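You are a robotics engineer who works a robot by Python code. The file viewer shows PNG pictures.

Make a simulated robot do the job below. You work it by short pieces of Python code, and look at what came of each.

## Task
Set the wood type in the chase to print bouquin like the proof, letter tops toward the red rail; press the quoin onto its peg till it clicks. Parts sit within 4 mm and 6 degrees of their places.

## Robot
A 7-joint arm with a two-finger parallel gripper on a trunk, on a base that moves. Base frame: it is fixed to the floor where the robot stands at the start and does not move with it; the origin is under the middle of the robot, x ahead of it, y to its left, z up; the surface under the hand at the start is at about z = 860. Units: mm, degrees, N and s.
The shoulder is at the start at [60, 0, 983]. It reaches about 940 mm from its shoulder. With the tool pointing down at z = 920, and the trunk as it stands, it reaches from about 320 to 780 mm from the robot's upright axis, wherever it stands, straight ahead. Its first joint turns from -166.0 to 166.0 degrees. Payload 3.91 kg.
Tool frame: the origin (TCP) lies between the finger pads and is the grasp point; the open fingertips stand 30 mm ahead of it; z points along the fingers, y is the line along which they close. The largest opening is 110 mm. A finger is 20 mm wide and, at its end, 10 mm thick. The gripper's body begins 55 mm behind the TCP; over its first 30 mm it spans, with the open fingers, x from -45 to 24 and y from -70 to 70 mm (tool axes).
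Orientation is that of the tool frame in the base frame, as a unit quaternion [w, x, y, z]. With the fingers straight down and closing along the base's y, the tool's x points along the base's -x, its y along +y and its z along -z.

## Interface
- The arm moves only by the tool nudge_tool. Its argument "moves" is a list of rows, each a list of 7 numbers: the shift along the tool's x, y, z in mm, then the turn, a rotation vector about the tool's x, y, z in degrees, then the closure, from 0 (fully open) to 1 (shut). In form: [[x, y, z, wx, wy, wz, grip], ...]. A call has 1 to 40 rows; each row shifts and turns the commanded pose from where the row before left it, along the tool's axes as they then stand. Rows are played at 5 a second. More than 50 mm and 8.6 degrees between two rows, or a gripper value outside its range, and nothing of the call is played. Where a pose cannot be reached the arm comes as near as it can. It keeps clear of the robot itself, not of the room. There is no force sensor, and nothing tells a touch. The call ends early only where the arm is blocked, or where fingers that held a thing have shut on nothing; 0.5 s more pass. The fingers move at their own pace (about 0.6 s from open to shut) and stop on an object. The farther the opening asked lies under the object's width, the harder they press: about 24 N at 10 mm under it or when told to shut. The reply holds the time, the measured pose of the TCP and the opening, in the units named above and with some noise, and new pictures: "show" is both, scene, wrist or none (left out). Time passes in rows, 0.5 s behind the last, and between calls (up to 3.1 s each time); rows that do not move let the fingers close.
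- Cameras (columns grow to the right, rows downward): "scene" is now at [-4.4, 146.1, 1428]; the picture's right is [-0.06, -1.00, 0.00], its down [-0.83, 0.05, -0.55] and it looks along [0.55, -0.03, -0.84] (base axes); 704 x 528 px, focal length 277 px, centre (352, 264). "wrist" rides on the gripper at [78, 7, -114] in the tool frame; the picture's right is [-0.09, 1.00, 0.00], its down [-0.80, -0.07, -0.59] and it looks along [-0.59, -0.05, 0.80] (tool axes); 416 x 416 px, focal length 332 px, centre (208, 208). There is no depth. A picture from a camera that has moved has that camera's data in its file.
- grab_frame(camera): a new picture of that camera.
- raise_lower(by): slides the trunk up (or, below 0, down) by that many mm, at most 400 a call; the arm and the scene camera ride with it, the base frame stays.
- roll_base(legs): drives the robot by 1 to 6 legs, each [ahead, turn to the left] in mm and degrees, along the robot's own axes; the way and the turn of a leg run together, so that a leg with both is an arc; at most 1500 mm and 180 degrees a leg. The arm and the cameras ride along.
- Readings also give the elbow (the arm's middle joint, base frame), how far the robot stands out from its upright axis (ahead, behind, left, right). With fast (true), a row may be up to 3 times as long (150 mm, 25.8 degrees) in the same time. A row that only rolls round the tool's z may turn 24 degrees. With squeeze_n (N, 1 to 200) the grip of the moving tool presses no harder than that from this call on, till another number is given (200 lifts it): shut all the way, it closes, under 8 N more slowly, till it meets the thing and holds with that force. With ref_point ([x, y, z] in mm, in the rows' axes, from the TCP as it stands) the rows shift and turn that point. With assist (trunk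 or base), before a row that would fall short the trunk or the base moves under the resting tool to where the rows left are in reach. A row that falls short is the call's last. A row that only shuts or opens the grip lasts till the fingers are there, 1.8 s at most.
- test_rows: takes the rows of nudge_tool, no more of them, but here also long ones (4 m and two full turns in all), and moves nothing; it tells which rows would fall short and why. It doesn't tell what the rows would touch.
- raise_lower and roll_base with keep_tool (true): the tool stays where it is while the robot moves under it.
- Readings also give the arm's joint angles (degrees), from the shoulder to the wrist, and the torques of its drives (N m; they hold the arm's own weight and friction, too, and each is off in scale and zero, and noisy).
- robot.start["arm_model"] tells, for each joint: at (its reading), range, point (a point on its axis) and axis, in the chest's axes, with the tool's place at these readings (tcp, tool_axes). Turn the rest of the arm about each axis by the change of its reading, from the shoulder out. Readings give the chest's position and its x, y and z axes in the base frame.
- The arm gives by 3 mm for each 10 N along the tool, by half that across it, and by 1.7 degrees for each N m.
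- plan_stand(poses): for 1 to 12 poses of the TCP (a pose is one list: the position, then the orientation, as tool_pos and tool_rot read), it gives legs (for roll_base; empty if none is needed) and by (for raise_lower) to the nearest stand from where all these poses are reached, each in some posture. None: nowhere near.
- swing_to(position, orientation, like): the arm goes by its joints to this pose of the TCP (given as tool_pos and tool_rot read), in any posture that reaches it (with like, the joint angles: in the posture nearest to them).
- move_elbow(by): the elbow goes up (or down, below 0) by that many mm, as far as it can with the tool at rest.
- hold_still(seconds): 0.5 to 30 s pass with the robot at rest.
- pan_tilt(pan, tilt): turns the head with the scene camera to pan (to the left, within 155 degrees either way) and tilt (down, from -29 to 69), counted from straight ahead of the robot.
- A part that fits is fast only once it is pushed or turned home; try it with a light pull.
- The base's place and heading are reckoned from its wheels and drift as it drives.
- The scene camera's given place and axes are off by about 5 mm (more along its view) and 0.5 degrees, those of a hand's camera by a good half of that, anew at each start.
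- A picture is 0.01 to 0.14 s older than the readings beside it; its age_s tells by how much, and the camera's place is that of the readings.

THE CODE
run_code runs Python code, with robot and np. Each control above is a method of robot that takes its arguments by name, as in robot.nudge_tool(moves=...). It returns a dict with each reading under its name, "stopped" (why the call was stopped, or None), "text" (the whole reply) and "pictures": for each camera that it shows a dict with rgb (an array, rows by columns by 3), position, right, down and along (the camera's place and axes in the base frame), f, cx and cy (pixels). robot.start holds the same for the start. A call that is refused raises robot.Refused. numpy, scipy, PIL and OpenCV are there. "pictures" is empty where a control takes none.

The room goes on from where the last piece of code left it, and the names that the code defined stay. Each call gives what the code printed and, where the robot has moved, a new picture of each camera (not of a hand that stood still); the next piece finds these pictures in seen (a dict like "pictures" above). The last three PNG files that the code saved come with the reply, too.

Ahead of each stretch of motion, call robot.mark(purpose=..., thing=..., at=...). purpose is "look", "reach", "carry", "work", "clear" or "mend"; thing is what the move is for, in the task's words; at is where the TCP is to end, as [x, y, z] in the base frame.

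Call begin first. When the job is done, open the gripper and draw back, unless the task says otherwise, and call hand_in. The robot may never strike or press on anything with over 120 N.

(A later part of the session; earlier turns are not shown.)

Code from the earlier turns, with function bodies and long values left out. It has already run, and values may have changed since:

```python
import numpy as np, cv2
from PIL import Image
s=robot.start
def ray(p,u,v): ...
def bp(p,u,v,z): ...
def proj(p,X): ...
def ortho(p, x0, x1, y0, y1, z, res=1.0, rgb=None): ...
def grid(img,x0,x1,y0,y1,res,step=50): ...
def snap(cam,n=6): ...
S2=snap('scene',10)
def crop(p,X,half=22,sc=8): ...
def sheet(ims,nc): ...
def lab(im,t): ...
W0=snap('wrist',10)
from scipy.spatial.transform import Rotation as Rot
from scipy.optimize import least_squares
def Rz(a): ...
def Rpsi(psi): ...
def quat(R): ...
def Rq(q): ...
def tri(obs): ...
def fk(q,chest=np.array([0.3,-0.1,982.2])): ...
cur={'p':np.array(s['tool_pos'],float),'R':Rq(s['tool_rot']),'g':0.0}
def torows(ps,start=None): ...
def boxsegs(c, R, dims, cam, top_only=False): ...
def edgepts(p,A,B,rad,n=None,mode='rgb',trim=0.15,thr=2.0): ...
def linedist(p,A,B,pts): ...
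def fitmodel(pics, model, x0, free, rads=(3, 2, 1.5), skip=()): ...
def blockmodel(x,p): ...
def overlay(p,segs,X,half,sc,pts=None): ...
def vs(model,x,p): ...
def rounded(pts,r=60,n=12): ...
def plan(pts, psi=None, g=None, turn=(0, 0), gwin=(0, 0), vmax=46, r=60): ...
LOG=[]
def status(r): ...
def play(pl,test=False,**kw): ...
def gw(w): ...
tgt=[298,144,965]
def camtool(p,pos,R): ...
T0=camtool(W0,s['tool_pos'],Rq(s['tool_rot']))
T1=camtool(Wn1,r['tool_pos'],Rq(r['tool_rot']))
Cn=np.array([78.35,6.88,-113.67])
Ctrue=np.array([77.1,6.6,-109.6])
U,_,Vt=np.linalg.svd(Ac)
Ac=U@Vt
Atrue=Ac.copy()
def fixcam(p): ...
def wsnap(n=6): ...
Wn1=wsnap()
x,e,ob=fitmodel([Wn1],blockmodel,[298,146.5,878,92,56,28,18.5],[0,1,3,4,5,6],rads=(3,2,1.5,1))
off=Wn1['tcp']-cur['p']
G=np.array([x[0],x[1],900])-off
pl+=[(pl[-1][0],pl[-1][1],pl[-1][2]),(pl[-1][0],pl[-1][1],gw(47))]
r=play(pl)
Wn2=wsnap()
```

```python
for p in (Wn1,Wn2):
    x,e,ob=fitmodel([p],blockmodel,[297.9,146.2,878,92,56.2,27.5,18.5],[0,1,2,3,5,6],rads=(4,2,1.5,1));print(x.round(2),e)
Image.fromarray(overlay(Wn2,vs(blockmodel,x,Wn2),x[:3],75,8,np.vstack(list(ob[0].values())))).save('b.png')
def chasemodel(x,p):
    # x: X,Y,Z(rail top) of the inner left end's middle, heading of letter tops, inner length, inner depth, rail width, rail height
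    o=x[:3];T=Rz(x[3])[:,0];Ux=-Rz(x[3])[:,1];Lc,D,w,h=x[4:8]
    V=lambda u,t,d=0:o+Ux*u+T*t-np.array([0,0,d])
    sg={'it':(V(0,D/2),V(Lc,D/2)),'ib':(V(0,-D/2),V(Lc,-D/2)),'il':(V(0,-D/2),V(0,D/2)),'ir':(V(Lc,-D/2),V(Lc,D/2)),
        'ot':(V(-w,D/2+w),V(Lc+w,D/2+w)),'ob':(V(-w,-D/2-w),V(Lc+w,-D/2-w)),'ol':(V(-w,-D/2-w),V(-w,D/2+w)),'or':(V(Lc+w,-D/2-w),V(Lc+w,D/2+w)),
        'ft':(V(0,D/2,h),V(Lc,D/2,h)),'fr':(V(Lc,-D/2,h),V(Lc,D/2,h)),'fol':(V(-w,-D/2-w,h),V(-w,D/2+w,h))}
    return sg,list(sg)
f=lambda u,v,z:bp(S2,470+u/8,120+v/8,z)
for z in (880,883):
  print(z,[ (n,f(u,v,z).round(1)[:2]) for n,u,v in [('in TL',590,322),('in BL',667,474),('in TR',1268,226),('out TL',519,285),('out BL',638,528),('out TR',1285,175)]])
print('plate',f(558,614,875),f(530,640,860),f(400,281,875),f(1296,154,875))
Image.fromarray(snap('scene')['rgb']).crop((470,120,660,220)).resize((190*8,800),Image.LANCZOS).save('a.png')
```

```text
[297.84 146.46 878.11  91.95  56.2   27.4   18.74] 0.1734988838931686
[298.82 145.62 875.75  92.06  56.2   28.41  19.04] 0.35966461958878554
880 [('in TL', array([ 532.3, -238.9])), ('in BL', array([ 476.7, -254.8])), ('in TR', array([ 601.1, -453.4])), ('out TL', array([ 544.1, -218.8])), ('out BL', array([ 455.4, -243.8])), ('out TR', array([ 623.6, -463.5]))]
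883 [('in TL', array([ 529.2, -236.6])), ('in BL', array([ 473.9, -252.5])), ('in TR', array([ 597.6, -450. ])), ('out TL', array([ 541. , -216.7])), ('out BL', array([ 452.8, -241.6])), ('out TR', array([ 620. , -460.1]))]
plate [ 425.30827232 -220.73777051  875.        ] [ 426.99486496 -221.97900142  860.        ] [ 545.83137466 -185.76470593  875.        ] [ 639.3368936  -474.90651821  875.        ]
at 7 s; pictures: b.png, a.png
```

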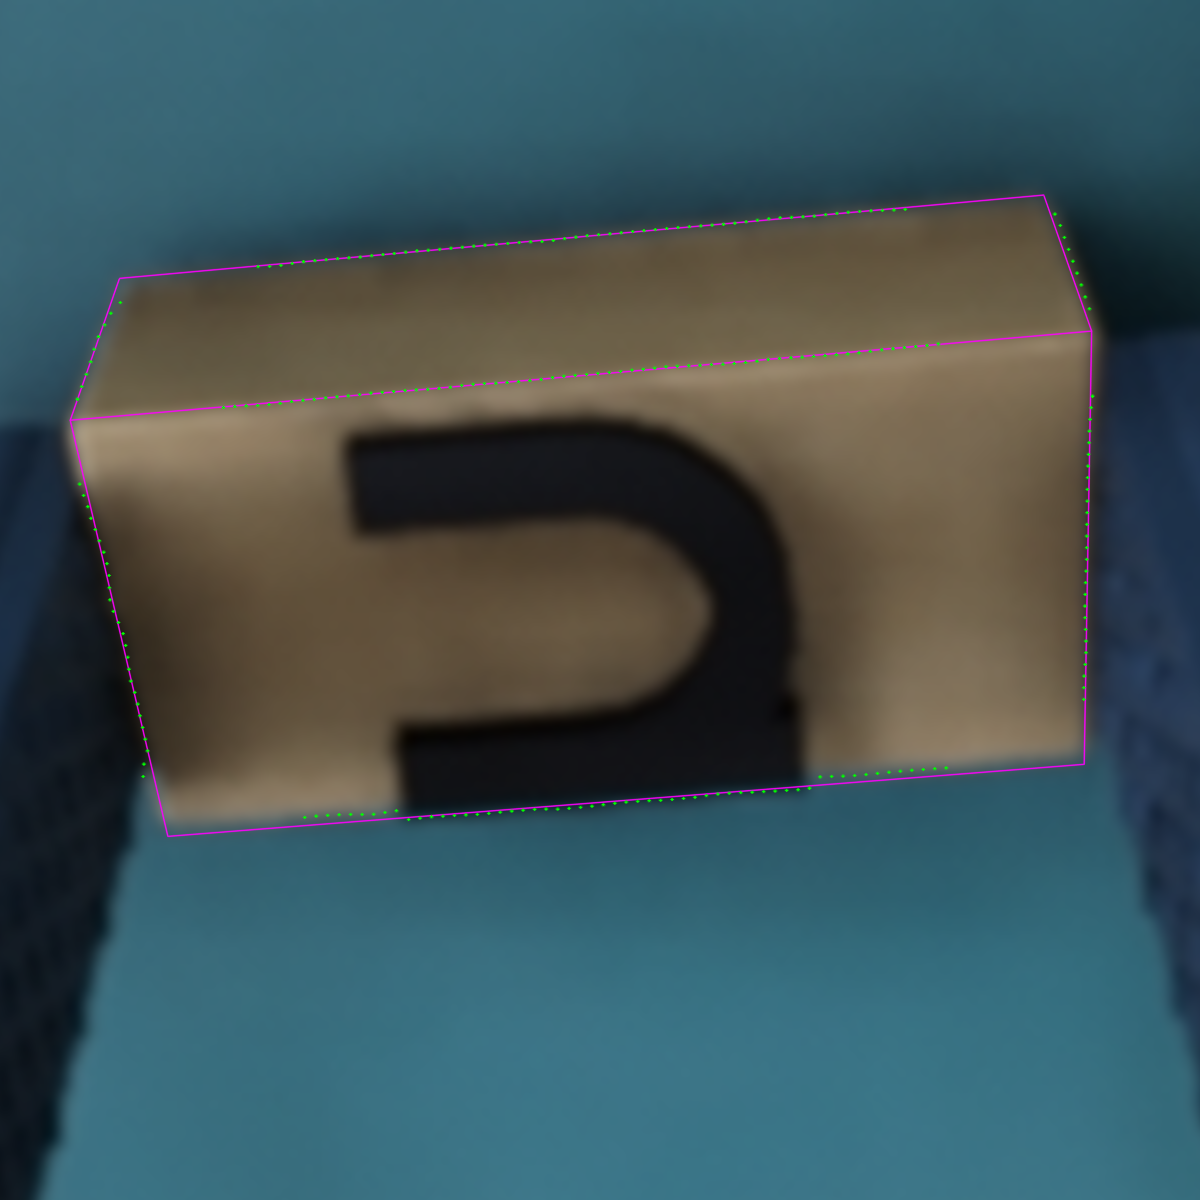

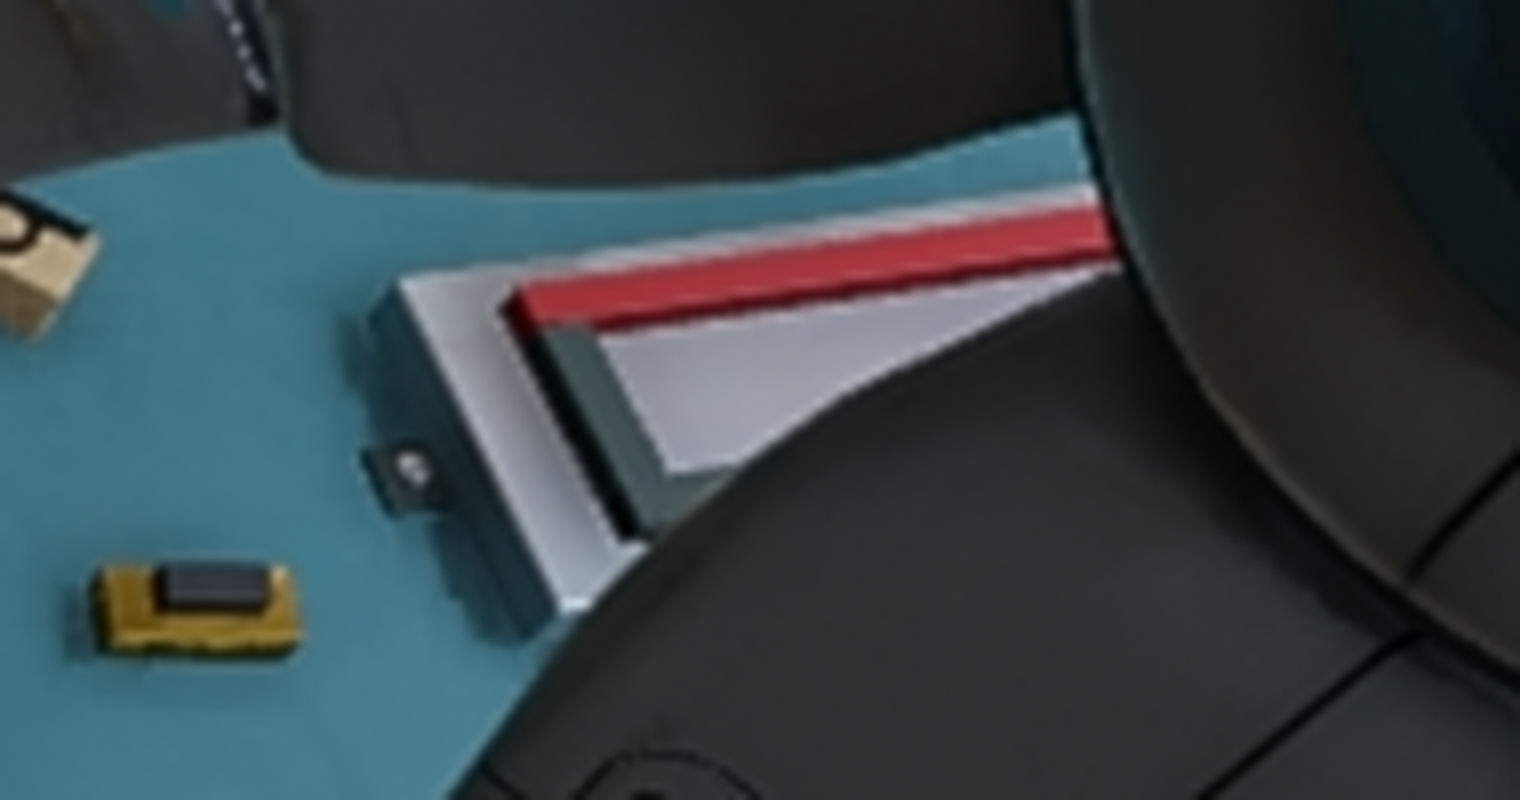

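```python
def heldmodel(x,p):
    # in tool frame: x = cx,cy,ztop,yaw,L,W,H,pitch(about y),roll(about x)
    R=Rot.from_euler('zyx',[x[3],x[7],x[8]],degrees=True).as_matrix();L,W,H=x[4:7]
    V=lambda a,b,h:x[:3]+R@np.array([a*W/2,b*L/2,h*H])
    sg={'ft':(V(1,-1,0),V(1,1,0)),'fb':(V(1,-1,1),V(1,1,1)),'v1':(V(1,-1,0),V(1,-1,1)),'v2':(V(1,1,0),V(1,1,1)),
        'r1':(V(-1,-0.95,0),V(-1,-0.55,0)),'r2':(V(-1,0.55,0),V(-1,0.95,0))}
    return sg,list(sg)
def intool(p): return camtool(p,p['tcp'],p['R'])
Tn=intool(Wn2)
h,e,ob=fitmodel([Tn],heldmodel,[0,0,22,0,56,27.5,18.5,0,0],[0,1,3,4,5,6],rads=(4,2,1.5));print(h.round(2),e)
robot.mark(purpose='carry',thing='wood type n',at=[506.5,-259,915])
p0=cur['p']
pl=plan([p0+[0,0,70],[410,-40,985],[507,-258,975]],psi=-72.5,turn=(25,0),r=[45,120])
print(len(pl),play(pl,test=True))
r=play(pl)
Wc1=wsnap()
Image.fromarray(Wc1['rgb']).resize((1248,1248),Image.LANCZOS).save('a.png')
```

```text
[ 0.45  0.07 22.   -0.42 55.63 27.35 18.8   0.    0.  ] 0.13551318403622195
13 every row is in reach
t 9.7 stopped None pos [505.9, -258.9, 975.9] cmd [ 507. -258.  975.] -72.5 roterr [0.07 0.09 0.07] w 54.9
  q [14.3, 25.5, -21.0, 94.1, 10.1, 62.5, 34.2] tau [-1.2, -11.87, -1.67, -5.31, -0.02, 0.05, -0.1] elbow [245.4, -60.3, 1308.1] chest [0.2, -0.1, 982.2]
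tcp by camera [ 506.38 -256.53  975.45] psi -72.48 off [-0.62  1.47  0.45] tool z [-0.0022  0.0031 -1.    ]
at 10 s; pictures: scene, wrist, a.png
```

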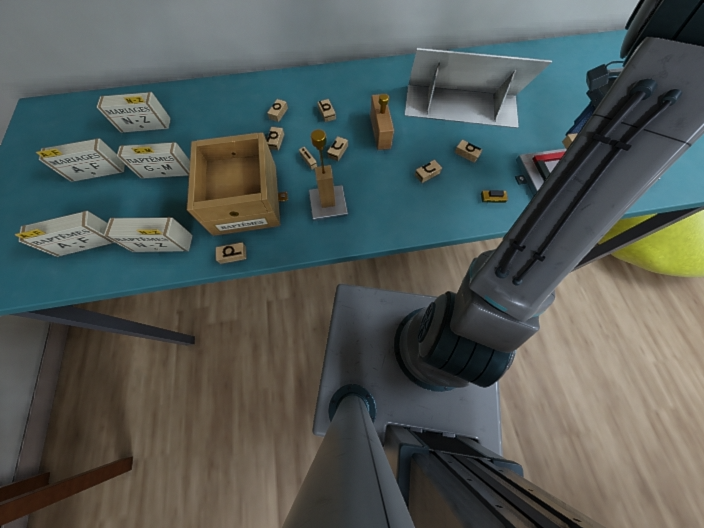

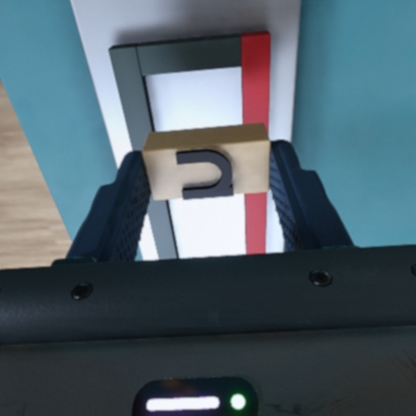

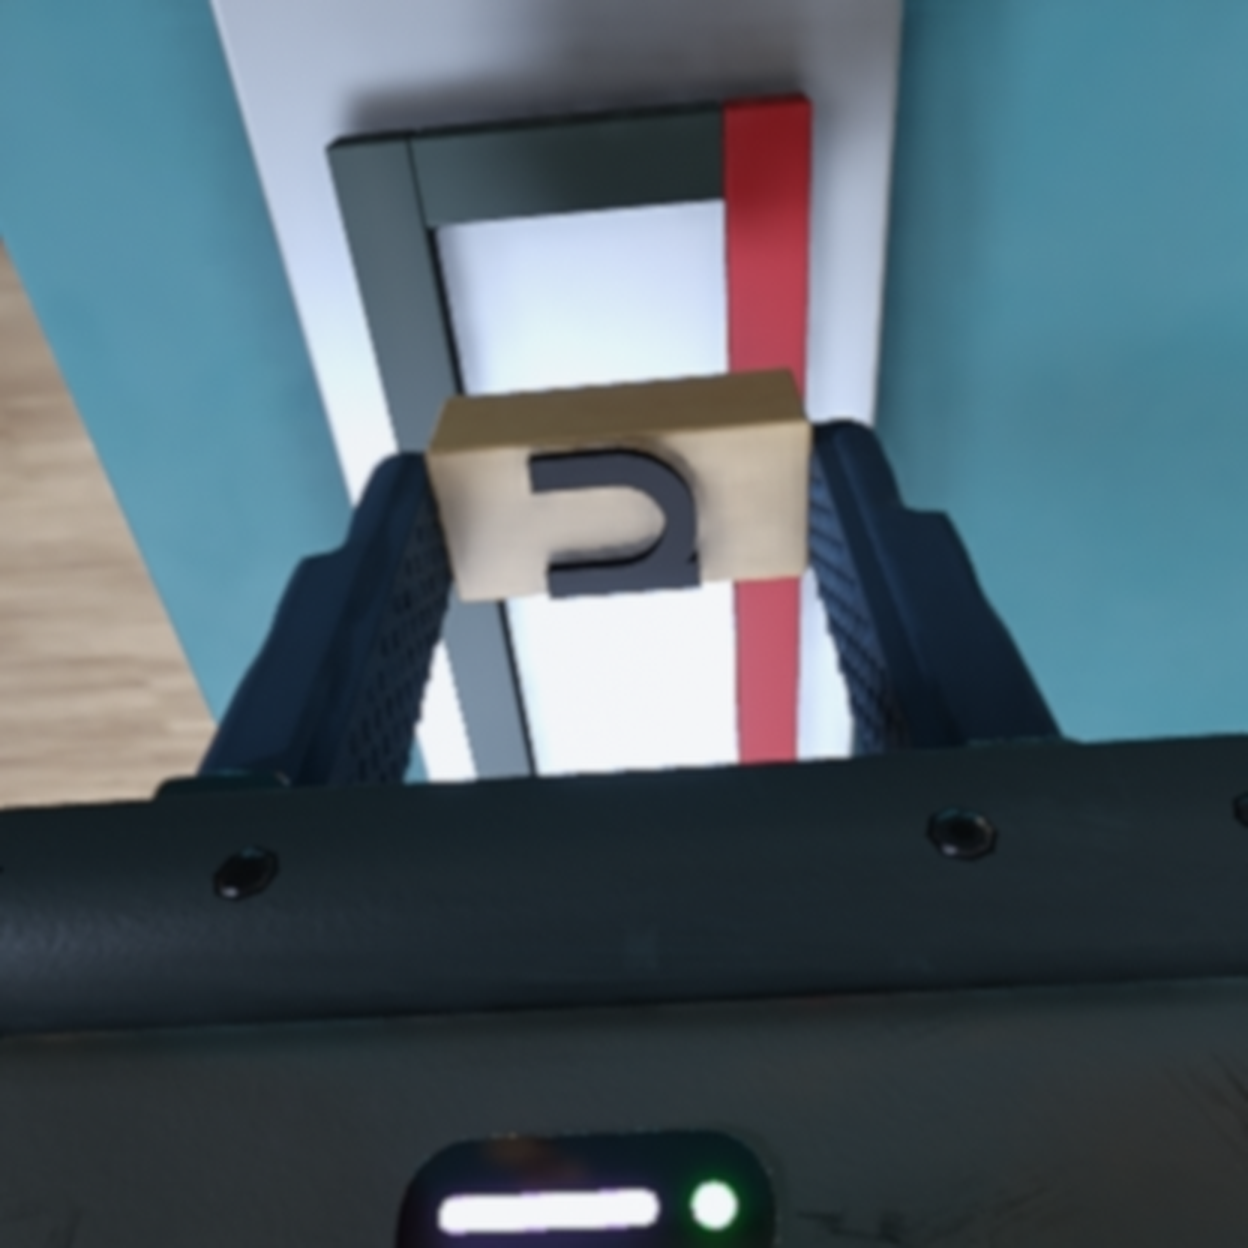

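```python
def chaseV(x):
    o=x[:3];T=Rz(x[3])[:,0];Ux=-Rz(x[3])[:,1]
    return lambda u,t,d=0:o+Ux*u+T*t-np.array([0,0,d])
def chasemodel(x,p):
    V=chaseV(x);Lc,D,w,h=x[4:8];sg={}
    for i,(kind,a,b) in enumerate(p['ce']):
        if kind in ('it','ib','ot','ob','fb','ft'):
            t,d={'it':(D/2,0),'ib':(-D/2,0),'ot':(D/2+w,0),'ob':(-D/2-w,0),'fb':(-D/2,h),'ft':(D/2,h)}[kind]
            sg[kind+str(i)]=(V(a,t,d),V(b,t,d))
        else:
            u,d={'il':(0,0),'ol':(-w,0),'fol':(-w,h),'ir':(Lc,0),'fr':(Lc,h),'or':(Lc+w,0)}[kind]
            sg[kind+str(i)]=(V(u,a,d),V(u,b,d))
    return sg,list(sg)
for z in (878,883,888):
    a,b=bp(Wc1,428/3,227/3,z),bp(Wc1,724/3,199/3,z);o=(a+b)/2
    Wc1['ce']=[('il',-34,36),('fol',-50,50),('it',-3,38),('it',85,140),('ot',-18,38),('ot',85,140),('ob',-18,45),('ob',100,140),('fb',-3,38),('fb',90,145)]
    x,e,ob=fitmodel([Wc1],chasemodel,[*o,17.5,224,58,16,8],[0,1,3,5,6,7],rads=(4,2,1.5));print(x.round(2),e,np.linalg.norm(a-b))
    if z==883: CH=x;ob1=ob
Image.fromarray(overlay(Wc1,vs(chasemodel,CH,Wc1),chaseV(CH)(50,0),140,4,np.vstack(list(ob1[0].values())))).save('b.png')
S2['ce']=[('il',-30,30),('fol',-50,50),('ot',-10,230),('ib',0,80),('it',0,220),('ft',10,220),('ol',-40,40)]
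for z in (878,883,888):
    o=(f(590,322,z)+f(667,474,z))/2
    x,e,ob=fitmodel([S2],chasemodel,[*o,17.7,224,58,16,8],[0,1,3,5,6,7],rads=(1.5,1));print('scene',x.round(2),e)
```

```text
[ 491.31 -233.66  878.     17.42  224.     58.7    17.01    4.63] 0.12089473873966913 59.014938068278624
[ 491.27 -232.4   883.     17.42  224.     57.29   16.6     4.53] 0.12140770039352747 57.59169643279102
[ 491.23 -231.14  888.     17.42  224.     55.88   16.19    4.41] 0.12246158649272433 56.168454797303454
scene [ 506.82 -247.71  878.     17.7   224.     59.59   16.1     9.15] 0.08223849967362266
scene [ 501.92 -243.93  883.     17.7   224.     59.03   15.95    9.06] 0.08293324917169426
scene [ 497.03 -240.15  888.     17.7   224.     58.47   15.8     8.97] 0.08290033913686384
at 10 s; pictures: b.png
```

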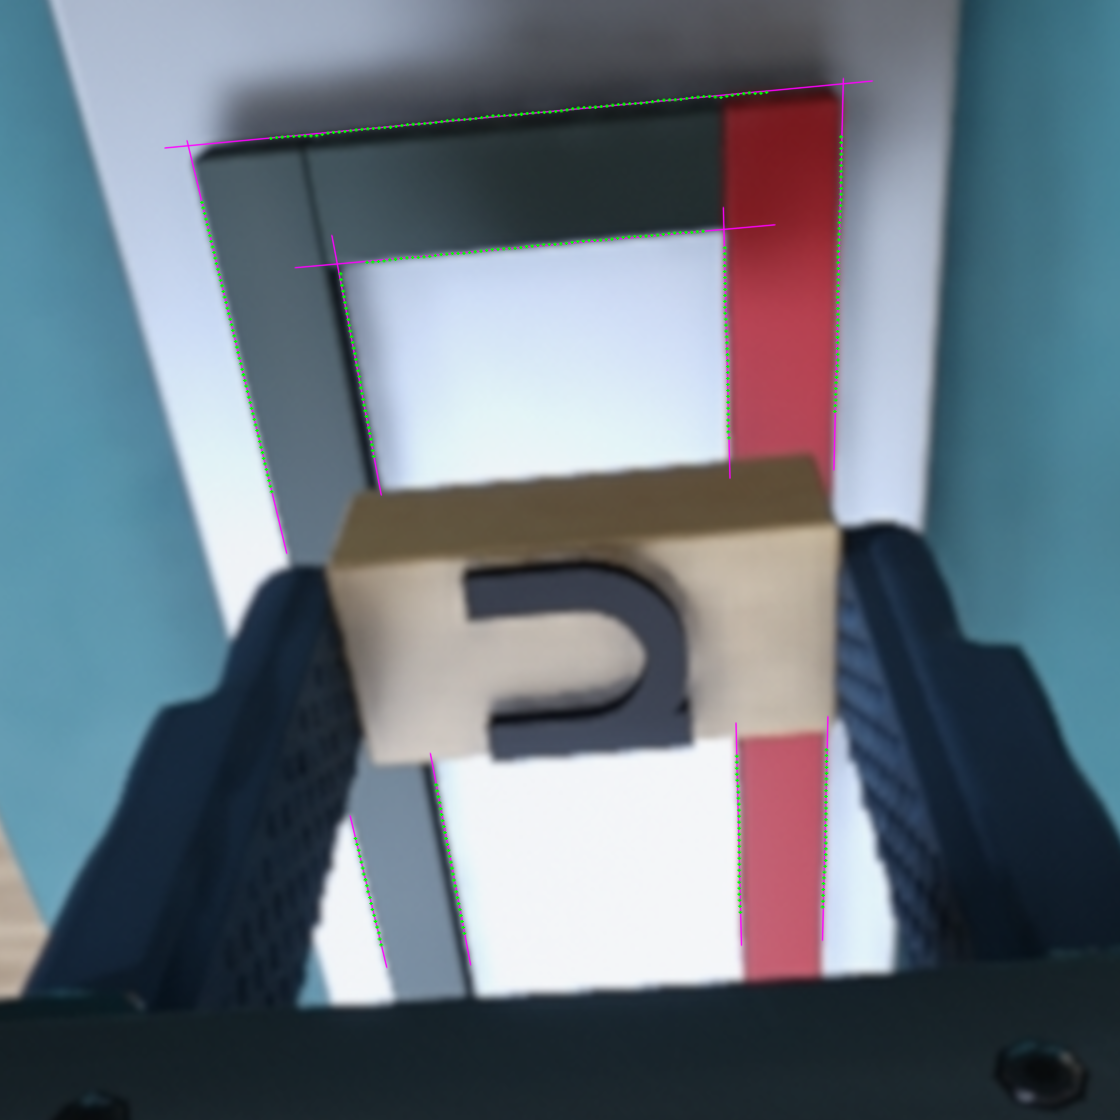

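```python
CH=np.array([491.26,-232.15,884,17.42,224,57.5,16.3,8])
tg=chaseV(CH)(16.0,-0.2);tg[2]=932
off=np.array([-1.0,1.3,0.2])
r=play(plan([tg-off],psi=-72.6-0.1,vmax=25))
Wc2=wsnap()
Image.fromarray(Wc2['rgb']).resize((1248,1248),Image.LANCZOS).save('a.png')
```

```text
t 11.0 stopped None pos [497.3, -248.0, 932.9] cmd [ 496.9 -248.8  931.8] -72.7 roterr [0.23 0.12 0.43] w 54.9
  q [14.0, 26.6, -20.4, 100.3, 11.0, 55.3, 33.6] tau [0.16, -11.4, -1.94, -5.24, 0.05, 0.12, -0.13] elbow [253.5, -62.6, 1305.6] chest [0.3, -0.2, 982.2]
tcp by camera [ 495.78 -247.31  931.54] psi -72.4 off [-1.08  1.47 -0.26] tool z [-0.0031  0.0031 -1.    ]
at 11 s; pictures: scene, wrist, a.png
```

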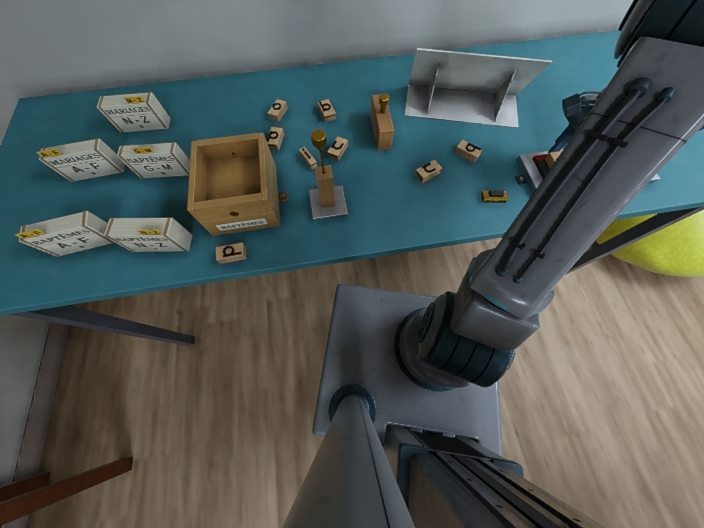

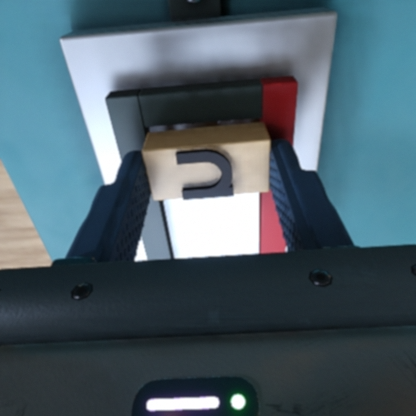

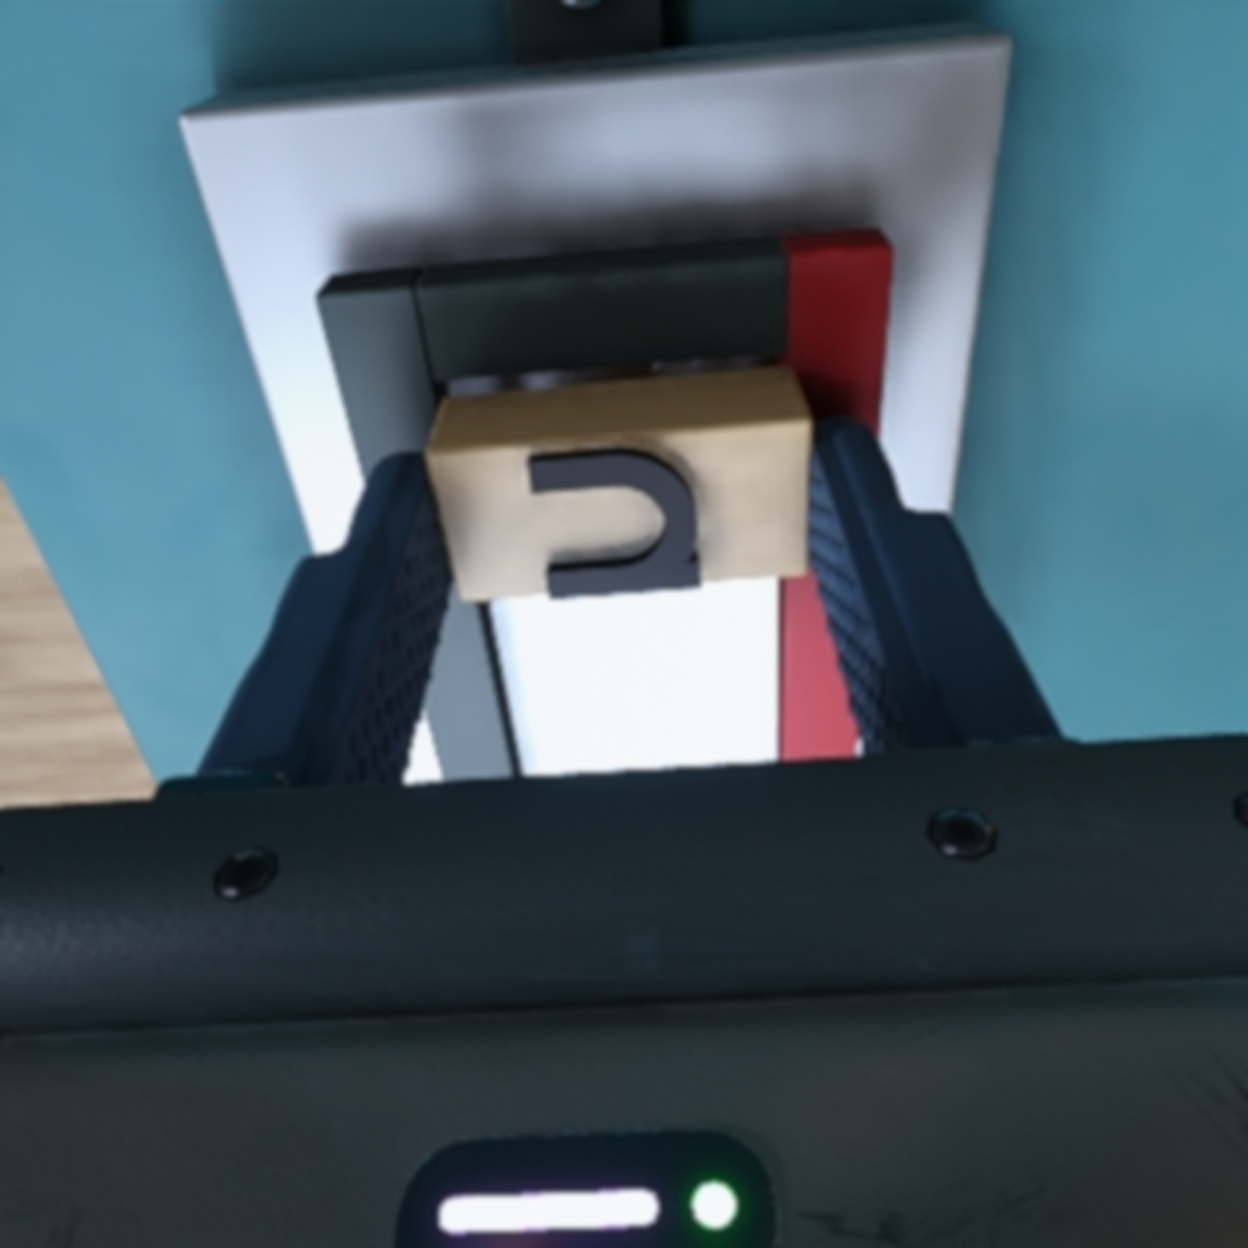

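```python
Wc2['ce']=[('fol',-50,50),('it',-18,0),('ot',-18,14),('ob',-18,25),('ob',80,108),('fb',50,105),('ft',50,105),('ib',-18,0),('il',-28,-5)]
Wc1['ce']=[('il',-34,36),('fol',-50,50),('it',-3,38),('it',85,140),('ot',-18,38),('ot',85,140),('ob',-18,45),('ob',100,140),('fb',-3,38),('fb',90,145),('it',-18,0)]
x,e,ob=fitmodel([Wc1,Wc2],chasemodel,CH,[0,1,2,3,5,6,7],rads=(4,2,1.5),skip=('ib7',));print(x.round(2),e)
for p in (Wc1,Wc2):
    xx,e,_=fitmodel([p],chasemodel,x,[0,1,3,5,6],rads=(2,1.5),skip=('ib7',));print(xx.round(2),e)
Image.fromarray(overlay(Wc2,vs(chasemodel,x,Wc2),chaseV(x)(20,0),120,6,np.vstack(list(ob[1].values())))).save('b.png')
def zoom(p,box,sc,gam=1.0):
    a=np.array(Image.fromarray(p['rgb']).crop(box).resize(((box[2]-box[0])*sc,(box[3]-box[1])*sc),Image.LANCZOS))
    return (255*(a/255.)**gam).astype(np.uint8)
Image.fromarray(np.vstack([zoom(Wc2,(100,65,305,160),8,0.6),zoom(Wc1,(90,20,295,100),8,0.6)])).save('a.png')
# plate edges
def platemodel(y,p):
    V=chaseV(x);sg={}
    for i,(k,a,b) in enumerate(p['pe']):
        sg[k+str(i)]=(V(a,y[0],y[2]),V(b,y[0],y[2])) if k=='t' else (V(a,y[1],y[2]),V(b,y[1],y[2]))
    return sg,list(sg)
Wc1['pe']=[('t',-35,50),('b',-35,60)];Wc2['pe']=[('t',-40,40),('b',-40,50)]
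print(fitmodel([Wc1,Wc2],platemodel,[65,-65,8],[0,1,2],rads=(8,3,2))[:2])
```

```text
[ 491.04 -229.41  895.42   17.33  224.     54.58   15.39    6.98] 0.6953676434184198
[ 491.11 -229.33  895.42   17.37  224.     54.47   15.21    6.98] 0.2295320192683417
[ 490.84 -229.61  895.42   16.92  224.     55.64   15.61    6.98] 0.5624931334971663
(array([ 59.9365119 , -62.14225094,  -0.44009294]), np.float64(0.9963097088837776))
at 11 s; pictures: b.png, a.png
```

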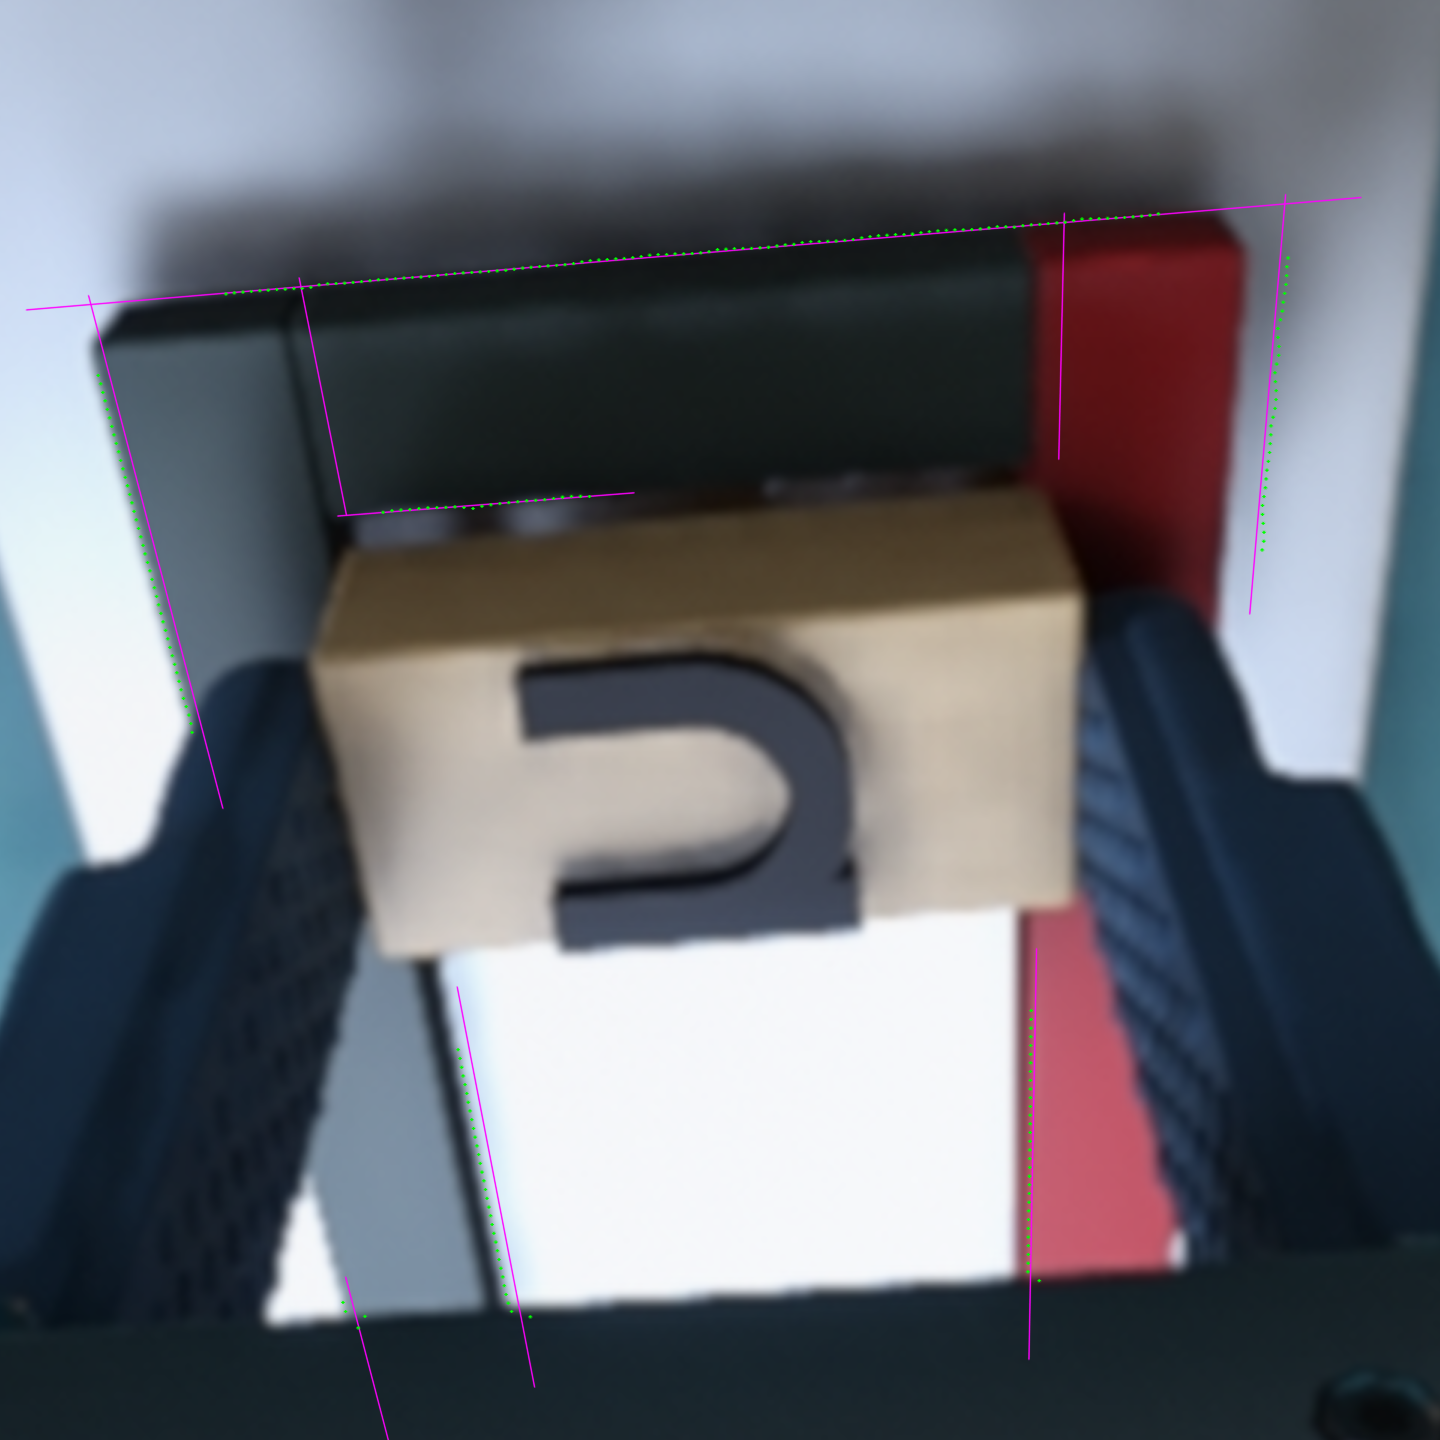

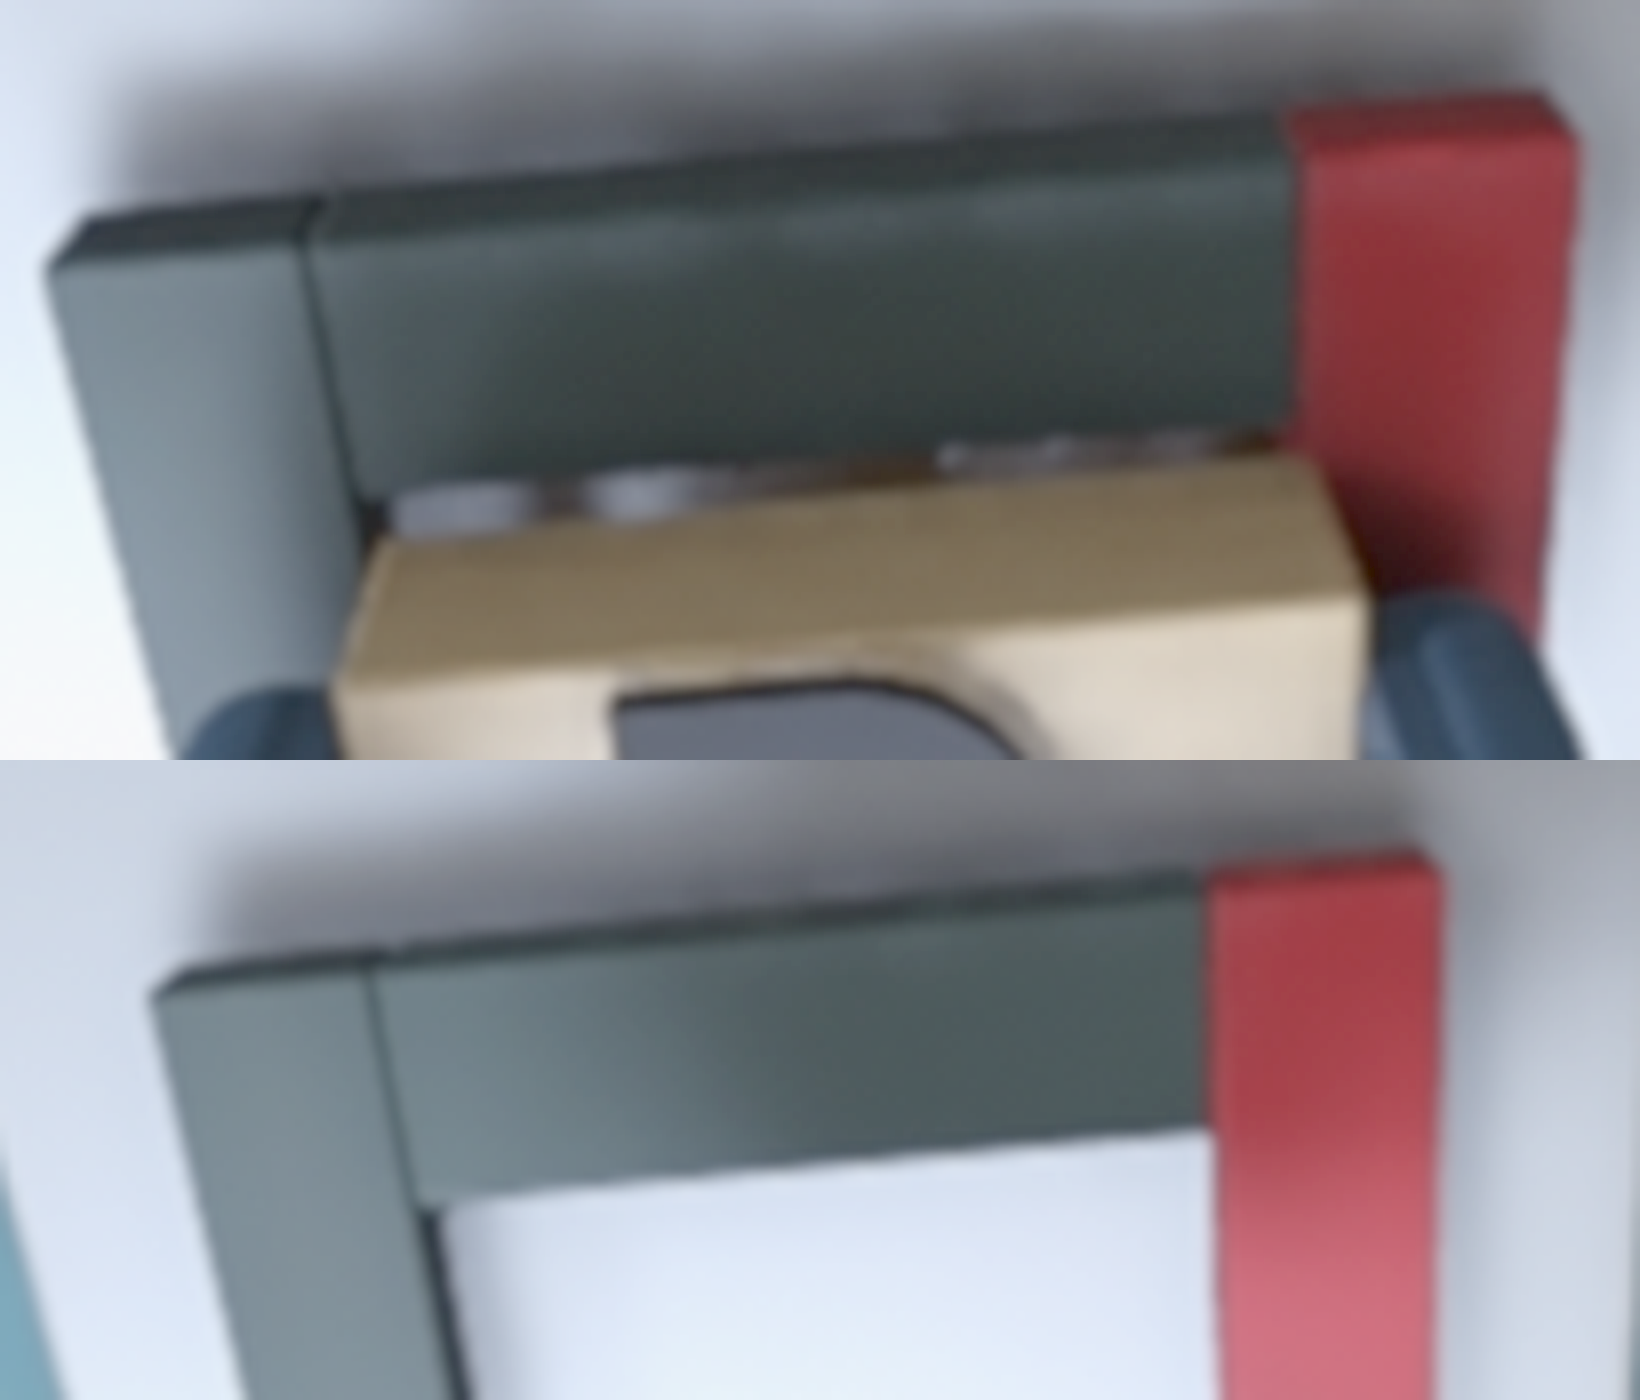

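```python
c2=[(48,268),(86,220),(1578,135),(1540,92),(300,246),(1302,155),(352,497),(1298,422)]
c1=[(150,237),(183,208),(1442,112),(1420,88),(368,213),(1208,128),(420,450),(1212,367)]
c2=np.array(c2)/8+[100,65];c1=np.array(c1)/8+[90,20]
def cpts(x):
    V=chaseV(x);Lc,D,w,h=x[4:8]
    return np.array([V(-w,-D/2-w),V(-w,-D/2-w,h),V(-w,D/2+w),V(-w,D/2+w,h),V(-w,-D/2),V(-w,D/2),V(0,-D/2),V(0,D/2)])
def fitpts(obs,x0,free,fn):
    x=np.array(x0,float)
    def res(y):
        xx=x.copy();xx[free]=y
        return np.concatenate([(proj(p,fn(xx))-c).ravel() for p,c in obs])
    sol=least_squares(res,x[free]);x[free]=sol.x;return x.round(2),np.sqrt(np.mean(sol.fun**2)).round(2)
print(fitpts([(Wc1,c1),(Wc2,c2)],CH,[0,1,2,3,5,6,7],cpts))
for z in (876,880,884,888):
    x0=CH.copy();x0[2]=z
    print(fitpts([(Wc1,c1)],x0,[0,1,3,5,6,7],cpts),fitpts([(Wc2,c2)],x0,[0,1,3,5,6,7],cpts))
x0=fitpts([(Wc1,c1),(Wc2,c2)],CH,[0,1,2,3,5,6,7],cpts)[0]
Wc2['ce']=[('fol',-50,50),('it',-18,0),('ot',-18,14),('ob',-18,25),('fb',50,100),('ft',50,100),('il',-28,-5)]
x,e,ob=fitmodel([Wc1,Wc2],chasemodel,x0,[0,1,2,3,5,6,7],rads=(2,1.5));print(x.round(2),e)
Image.fromarray(overlay(Wc2,vs(chasemodel,x,Wc2),chaseV(x)(20,0),120,6,np.vstack(list(ob[1].values())))).save('b.png')
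for z in (868,872,876,880):
    T=Rz(x[3])[:,0]
    print(z,[((bp(p,u/3,v/3,z)-x[:3])@T).round(1) for p,u,v in [(Wc1,210,0),(Wc1,903,0),(Wc2,180,120),(Wc2,1010,40)]])
```

```text
(array([ 490.21, -230.44,  893.04,   17.59,  224.  ,   55.26,   14.74,
          9.  ]), np.float64(1.34))
(array([ 491.28, -234.32,  876.  ,   17.68,  224.  ,   60.25,   16.22,
          9.74]), np.float64(0.32)) (array([ 490.75, -237.49,  876.  ,   17.54,  224.  ,   61.57,   16.31,
         10.04]), np.float64(0.31))
(array([ 491.25, -233.3 ,  880.  ,   17.68,  224.  ,   59.1 ,   15.91,
          9.55]), np.float64(0.32)) (array([ 490.47, -235.91,  880.  ,   17.54,  224.  ,   60.08,   15.92,
          9.8 ]), np.float64(0.31))
(array([ 491.22, -232.29,  884.  ,   17.68,  224.  ,   57.95,   15.6 ,
          9.37]), np.float64(0.32)) (array([ 490.19, -234.33,  884.  ,   17.54,  224.  ,   58.59,   15.52,
          9.56]), np.float64(0.31))
(array([ 491.19, -231.28,  888.  ,   17.68,  224.  ,   56.8 ,   15.29,
          9.18]), np.float64(0.32)) (array([ 489.91, -232.75,  888.  ,   17.54,  224.  ,   57.11,   15.13,
          9.31]), np.float64(0.31))
[ 490.89 -230.    893.44   17.47  224.     54.81   15.57    6.37] 1.0354482346670437
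868 [np.float64(-64.5), np.float64(63.4), np.float64(-66.3), np.float64(62.3)]
872 [np.float64(-63.1), np.float64(62.5), np.float64(-64.6), np.float64(61.0)]
876 [np.float64(-61.7), np.float64(61.6), np.float64(-62.9), np.float64(59.7)]
880 [np.float64(-60.2), np.float64(60.6), np.float64(-61.3), np.float64(58.4)]
at 11 s; pictures: b.png
```

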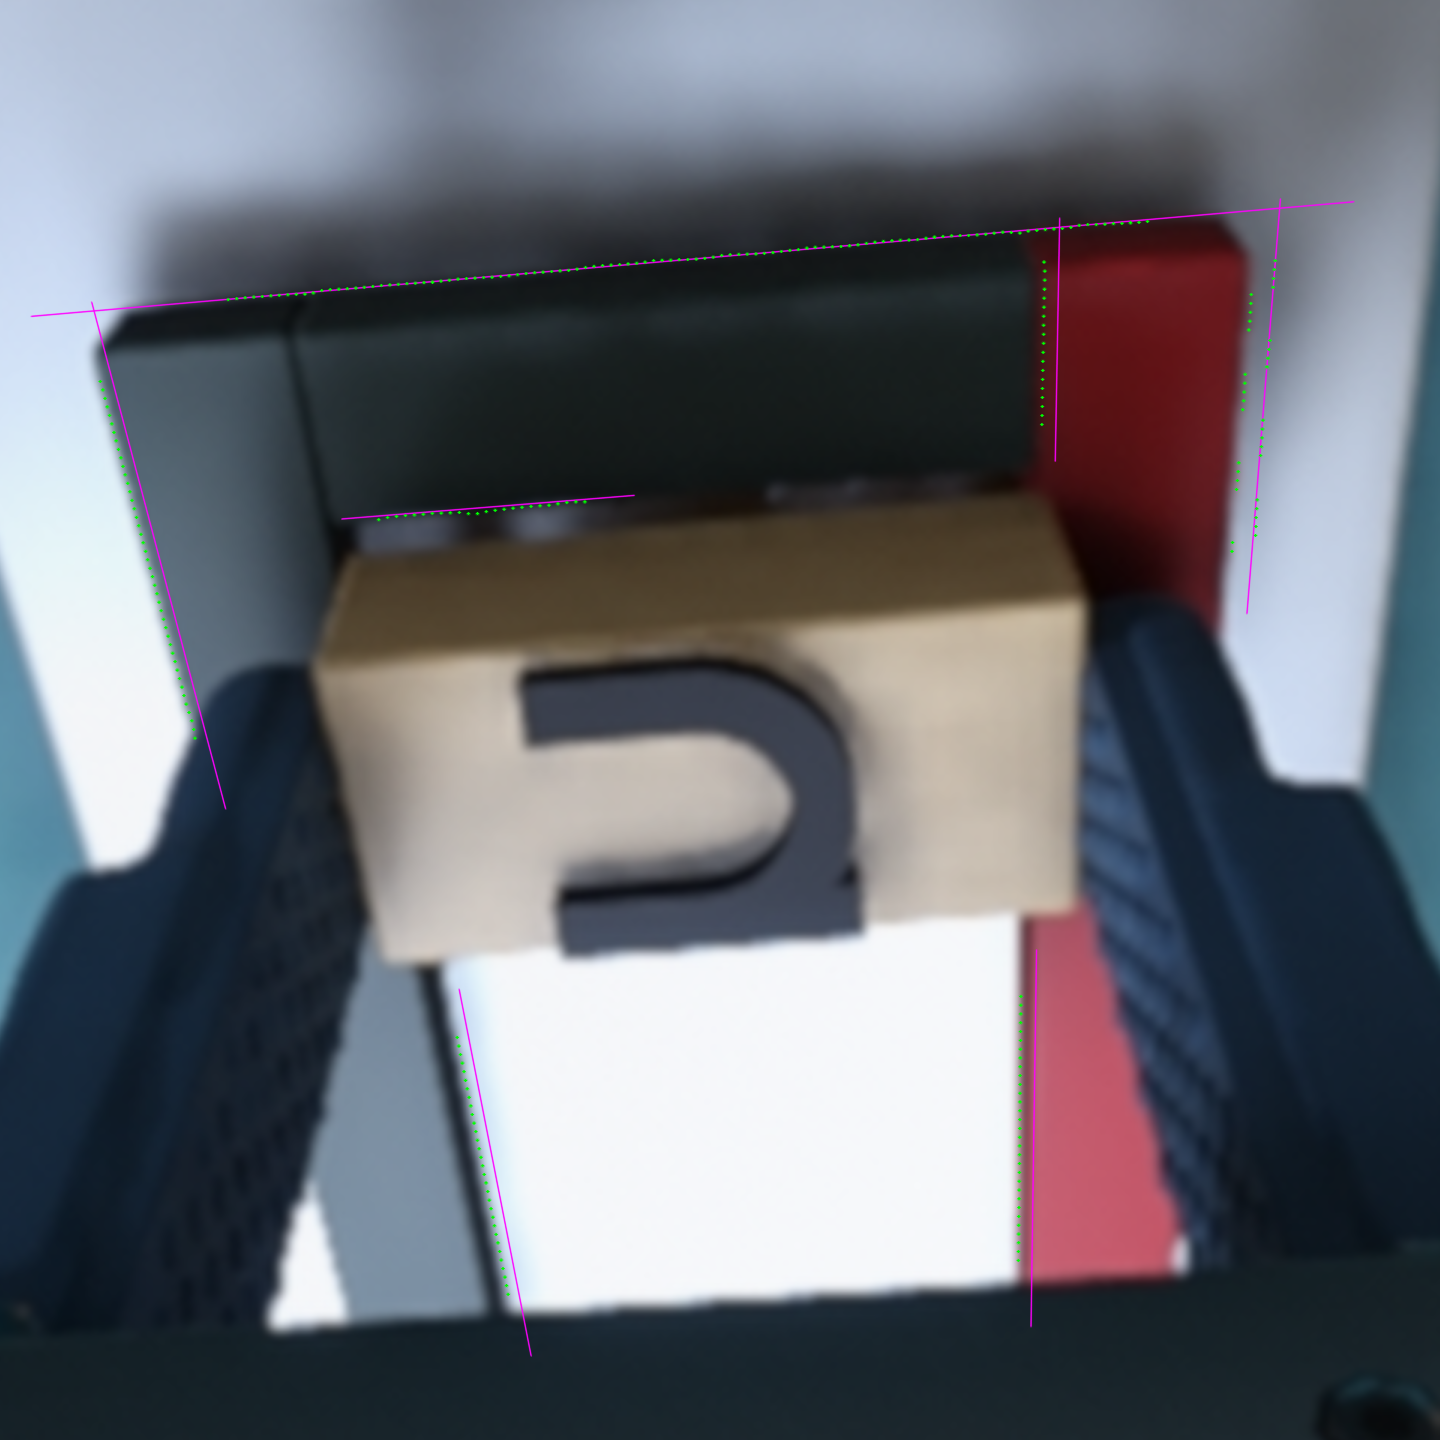

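```python
for i in range(4):
    r=robot.hold_still(seconds=0.5)
    p=wsnap(2)
    a=cv2.cvtColor(Wc2['rgb'],cv2.COLOR_RGB2GRAY)[5:115,50:350].astype(np.float32);b=cv2.cvtColor(p['rgb'],cv2.COLOR_RGB2GRAY)[5:115,50:350].astype(np.float32)
    print(r['time'],r['tool_pos'],r['joint angles'],r['robot x, y, heading'],r['chest position'],r['width'],np.round(cv2.phaseCorrelate(a,b)[0],2))
for r_ in LOG: print(r_['robot x, y, heading'],r_['chest axes'][0],(fk(r_['joint angles'],np.array(r_['chest position']))[0]).round(1),r_['tool_pos'])
# straightness check of the plate's front edge
A,Bq=bp(Wc2,181/3,120/3,875),bp(Wc2,1010/3,41/3,875)
pts=edgepts(Wc2,A,Bq,2,n=20,trim=0.03);print(linedist(Wc2,A,Bq,pts).round(2))
Image.fromarray(np.vstack([zoom(Wc2,(50,0,200,60),10,0.6),zoom(Wc2,(200,0,350,60),10,0.6)])).save('a.png')
```

```text
tcp by camera [ 495.74 -247.52  931.64] psi -72.43 off [-1.12  1.26 -0.16] tool z [-0.0031  0.0031 -1.    ]
11.5 [497.2, -248.2, 933.0] [14.0, 26.5, -20.4, 100.3, 11.0, 55.3, 33.6] [-1.8, -2.7, 0.1] [0.4, -0.2, 982.2] 54.9 [ 1.27 -0.57]
tcp by camera [ 495.74 -247.52  931.74] psi -72.43 off [-1.12  1.26 -0.06] tool z [-0.0031  0.0031 -1.    ]
12.0 [497.2, -248.2, 933.0] [14.0, 26.5, -20.4, 100.3, 11.0, 55.3, 33.6] [-1.8, -2.7, 0.1] [0.4, -0.2, 982.2] 54.9 [ 1.21 -0.56]
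tcp by camera [ 495.75 -247.52  931.74] psi -72.43 off [-1.11  1.26 -0.06] tool z [-0.0031  0.0031 -1.    ]
12.5 [497.2, -248.2, 933.0] [14.0, 26.5, -20.4, 100.3, 11.0, 55.3, 33.6] [-1.8, -2.7, 0.1] [0.4, -0.2, 982.2] 54.9 [ 1.19 -0.57]
tcp by camera [ 495.74 -247.52  931.74] psi -72.43 off [-1.12  1.26 -0.06] tool z [-0.0031  0.0031 -1.    ]
13.1 [497.2, -248.2, 933.0] [14.0, 26.5, -20.4, 100.3, 11.0, 55.3, 33.6] [-1.8, -2.7, 0.1] [0.4, -0.2, 982.2] 54.9 [ 1.17 -0.57]
[-1.8, -2.7, 0.1] [1.0, 0.0, 0.0003] [296.9 143.7 964.3] [296.3, 145.1, 964.9]
[-1.8, -2.7, 0.1] [1.0, 0.0, 0.0] [299.4 144.8 900.1] [299.4, 145.1, 898.6]
[-1.8, -2.7, 0.1] [1.0, 0.0, 0.0001] [ 507.1 -257.7  975.1] [505.9, -258.9, 975.9]
[-1.8, -2.7, 0.1] [1.0, 0.0, 0.0] [ 497.2 -248.5  931.2] [497.3, -248.0, 932.9]
[-0.61 -0.27  0.05  0.22  0.22  0.4   0.5   0.23  0.34  0.43  0.63  0.63
  0.81  0.96  0.99  1.1   0.93  1.03  0.94  1.16]
at 13 s; pictures: scene, wrist, a.png
```

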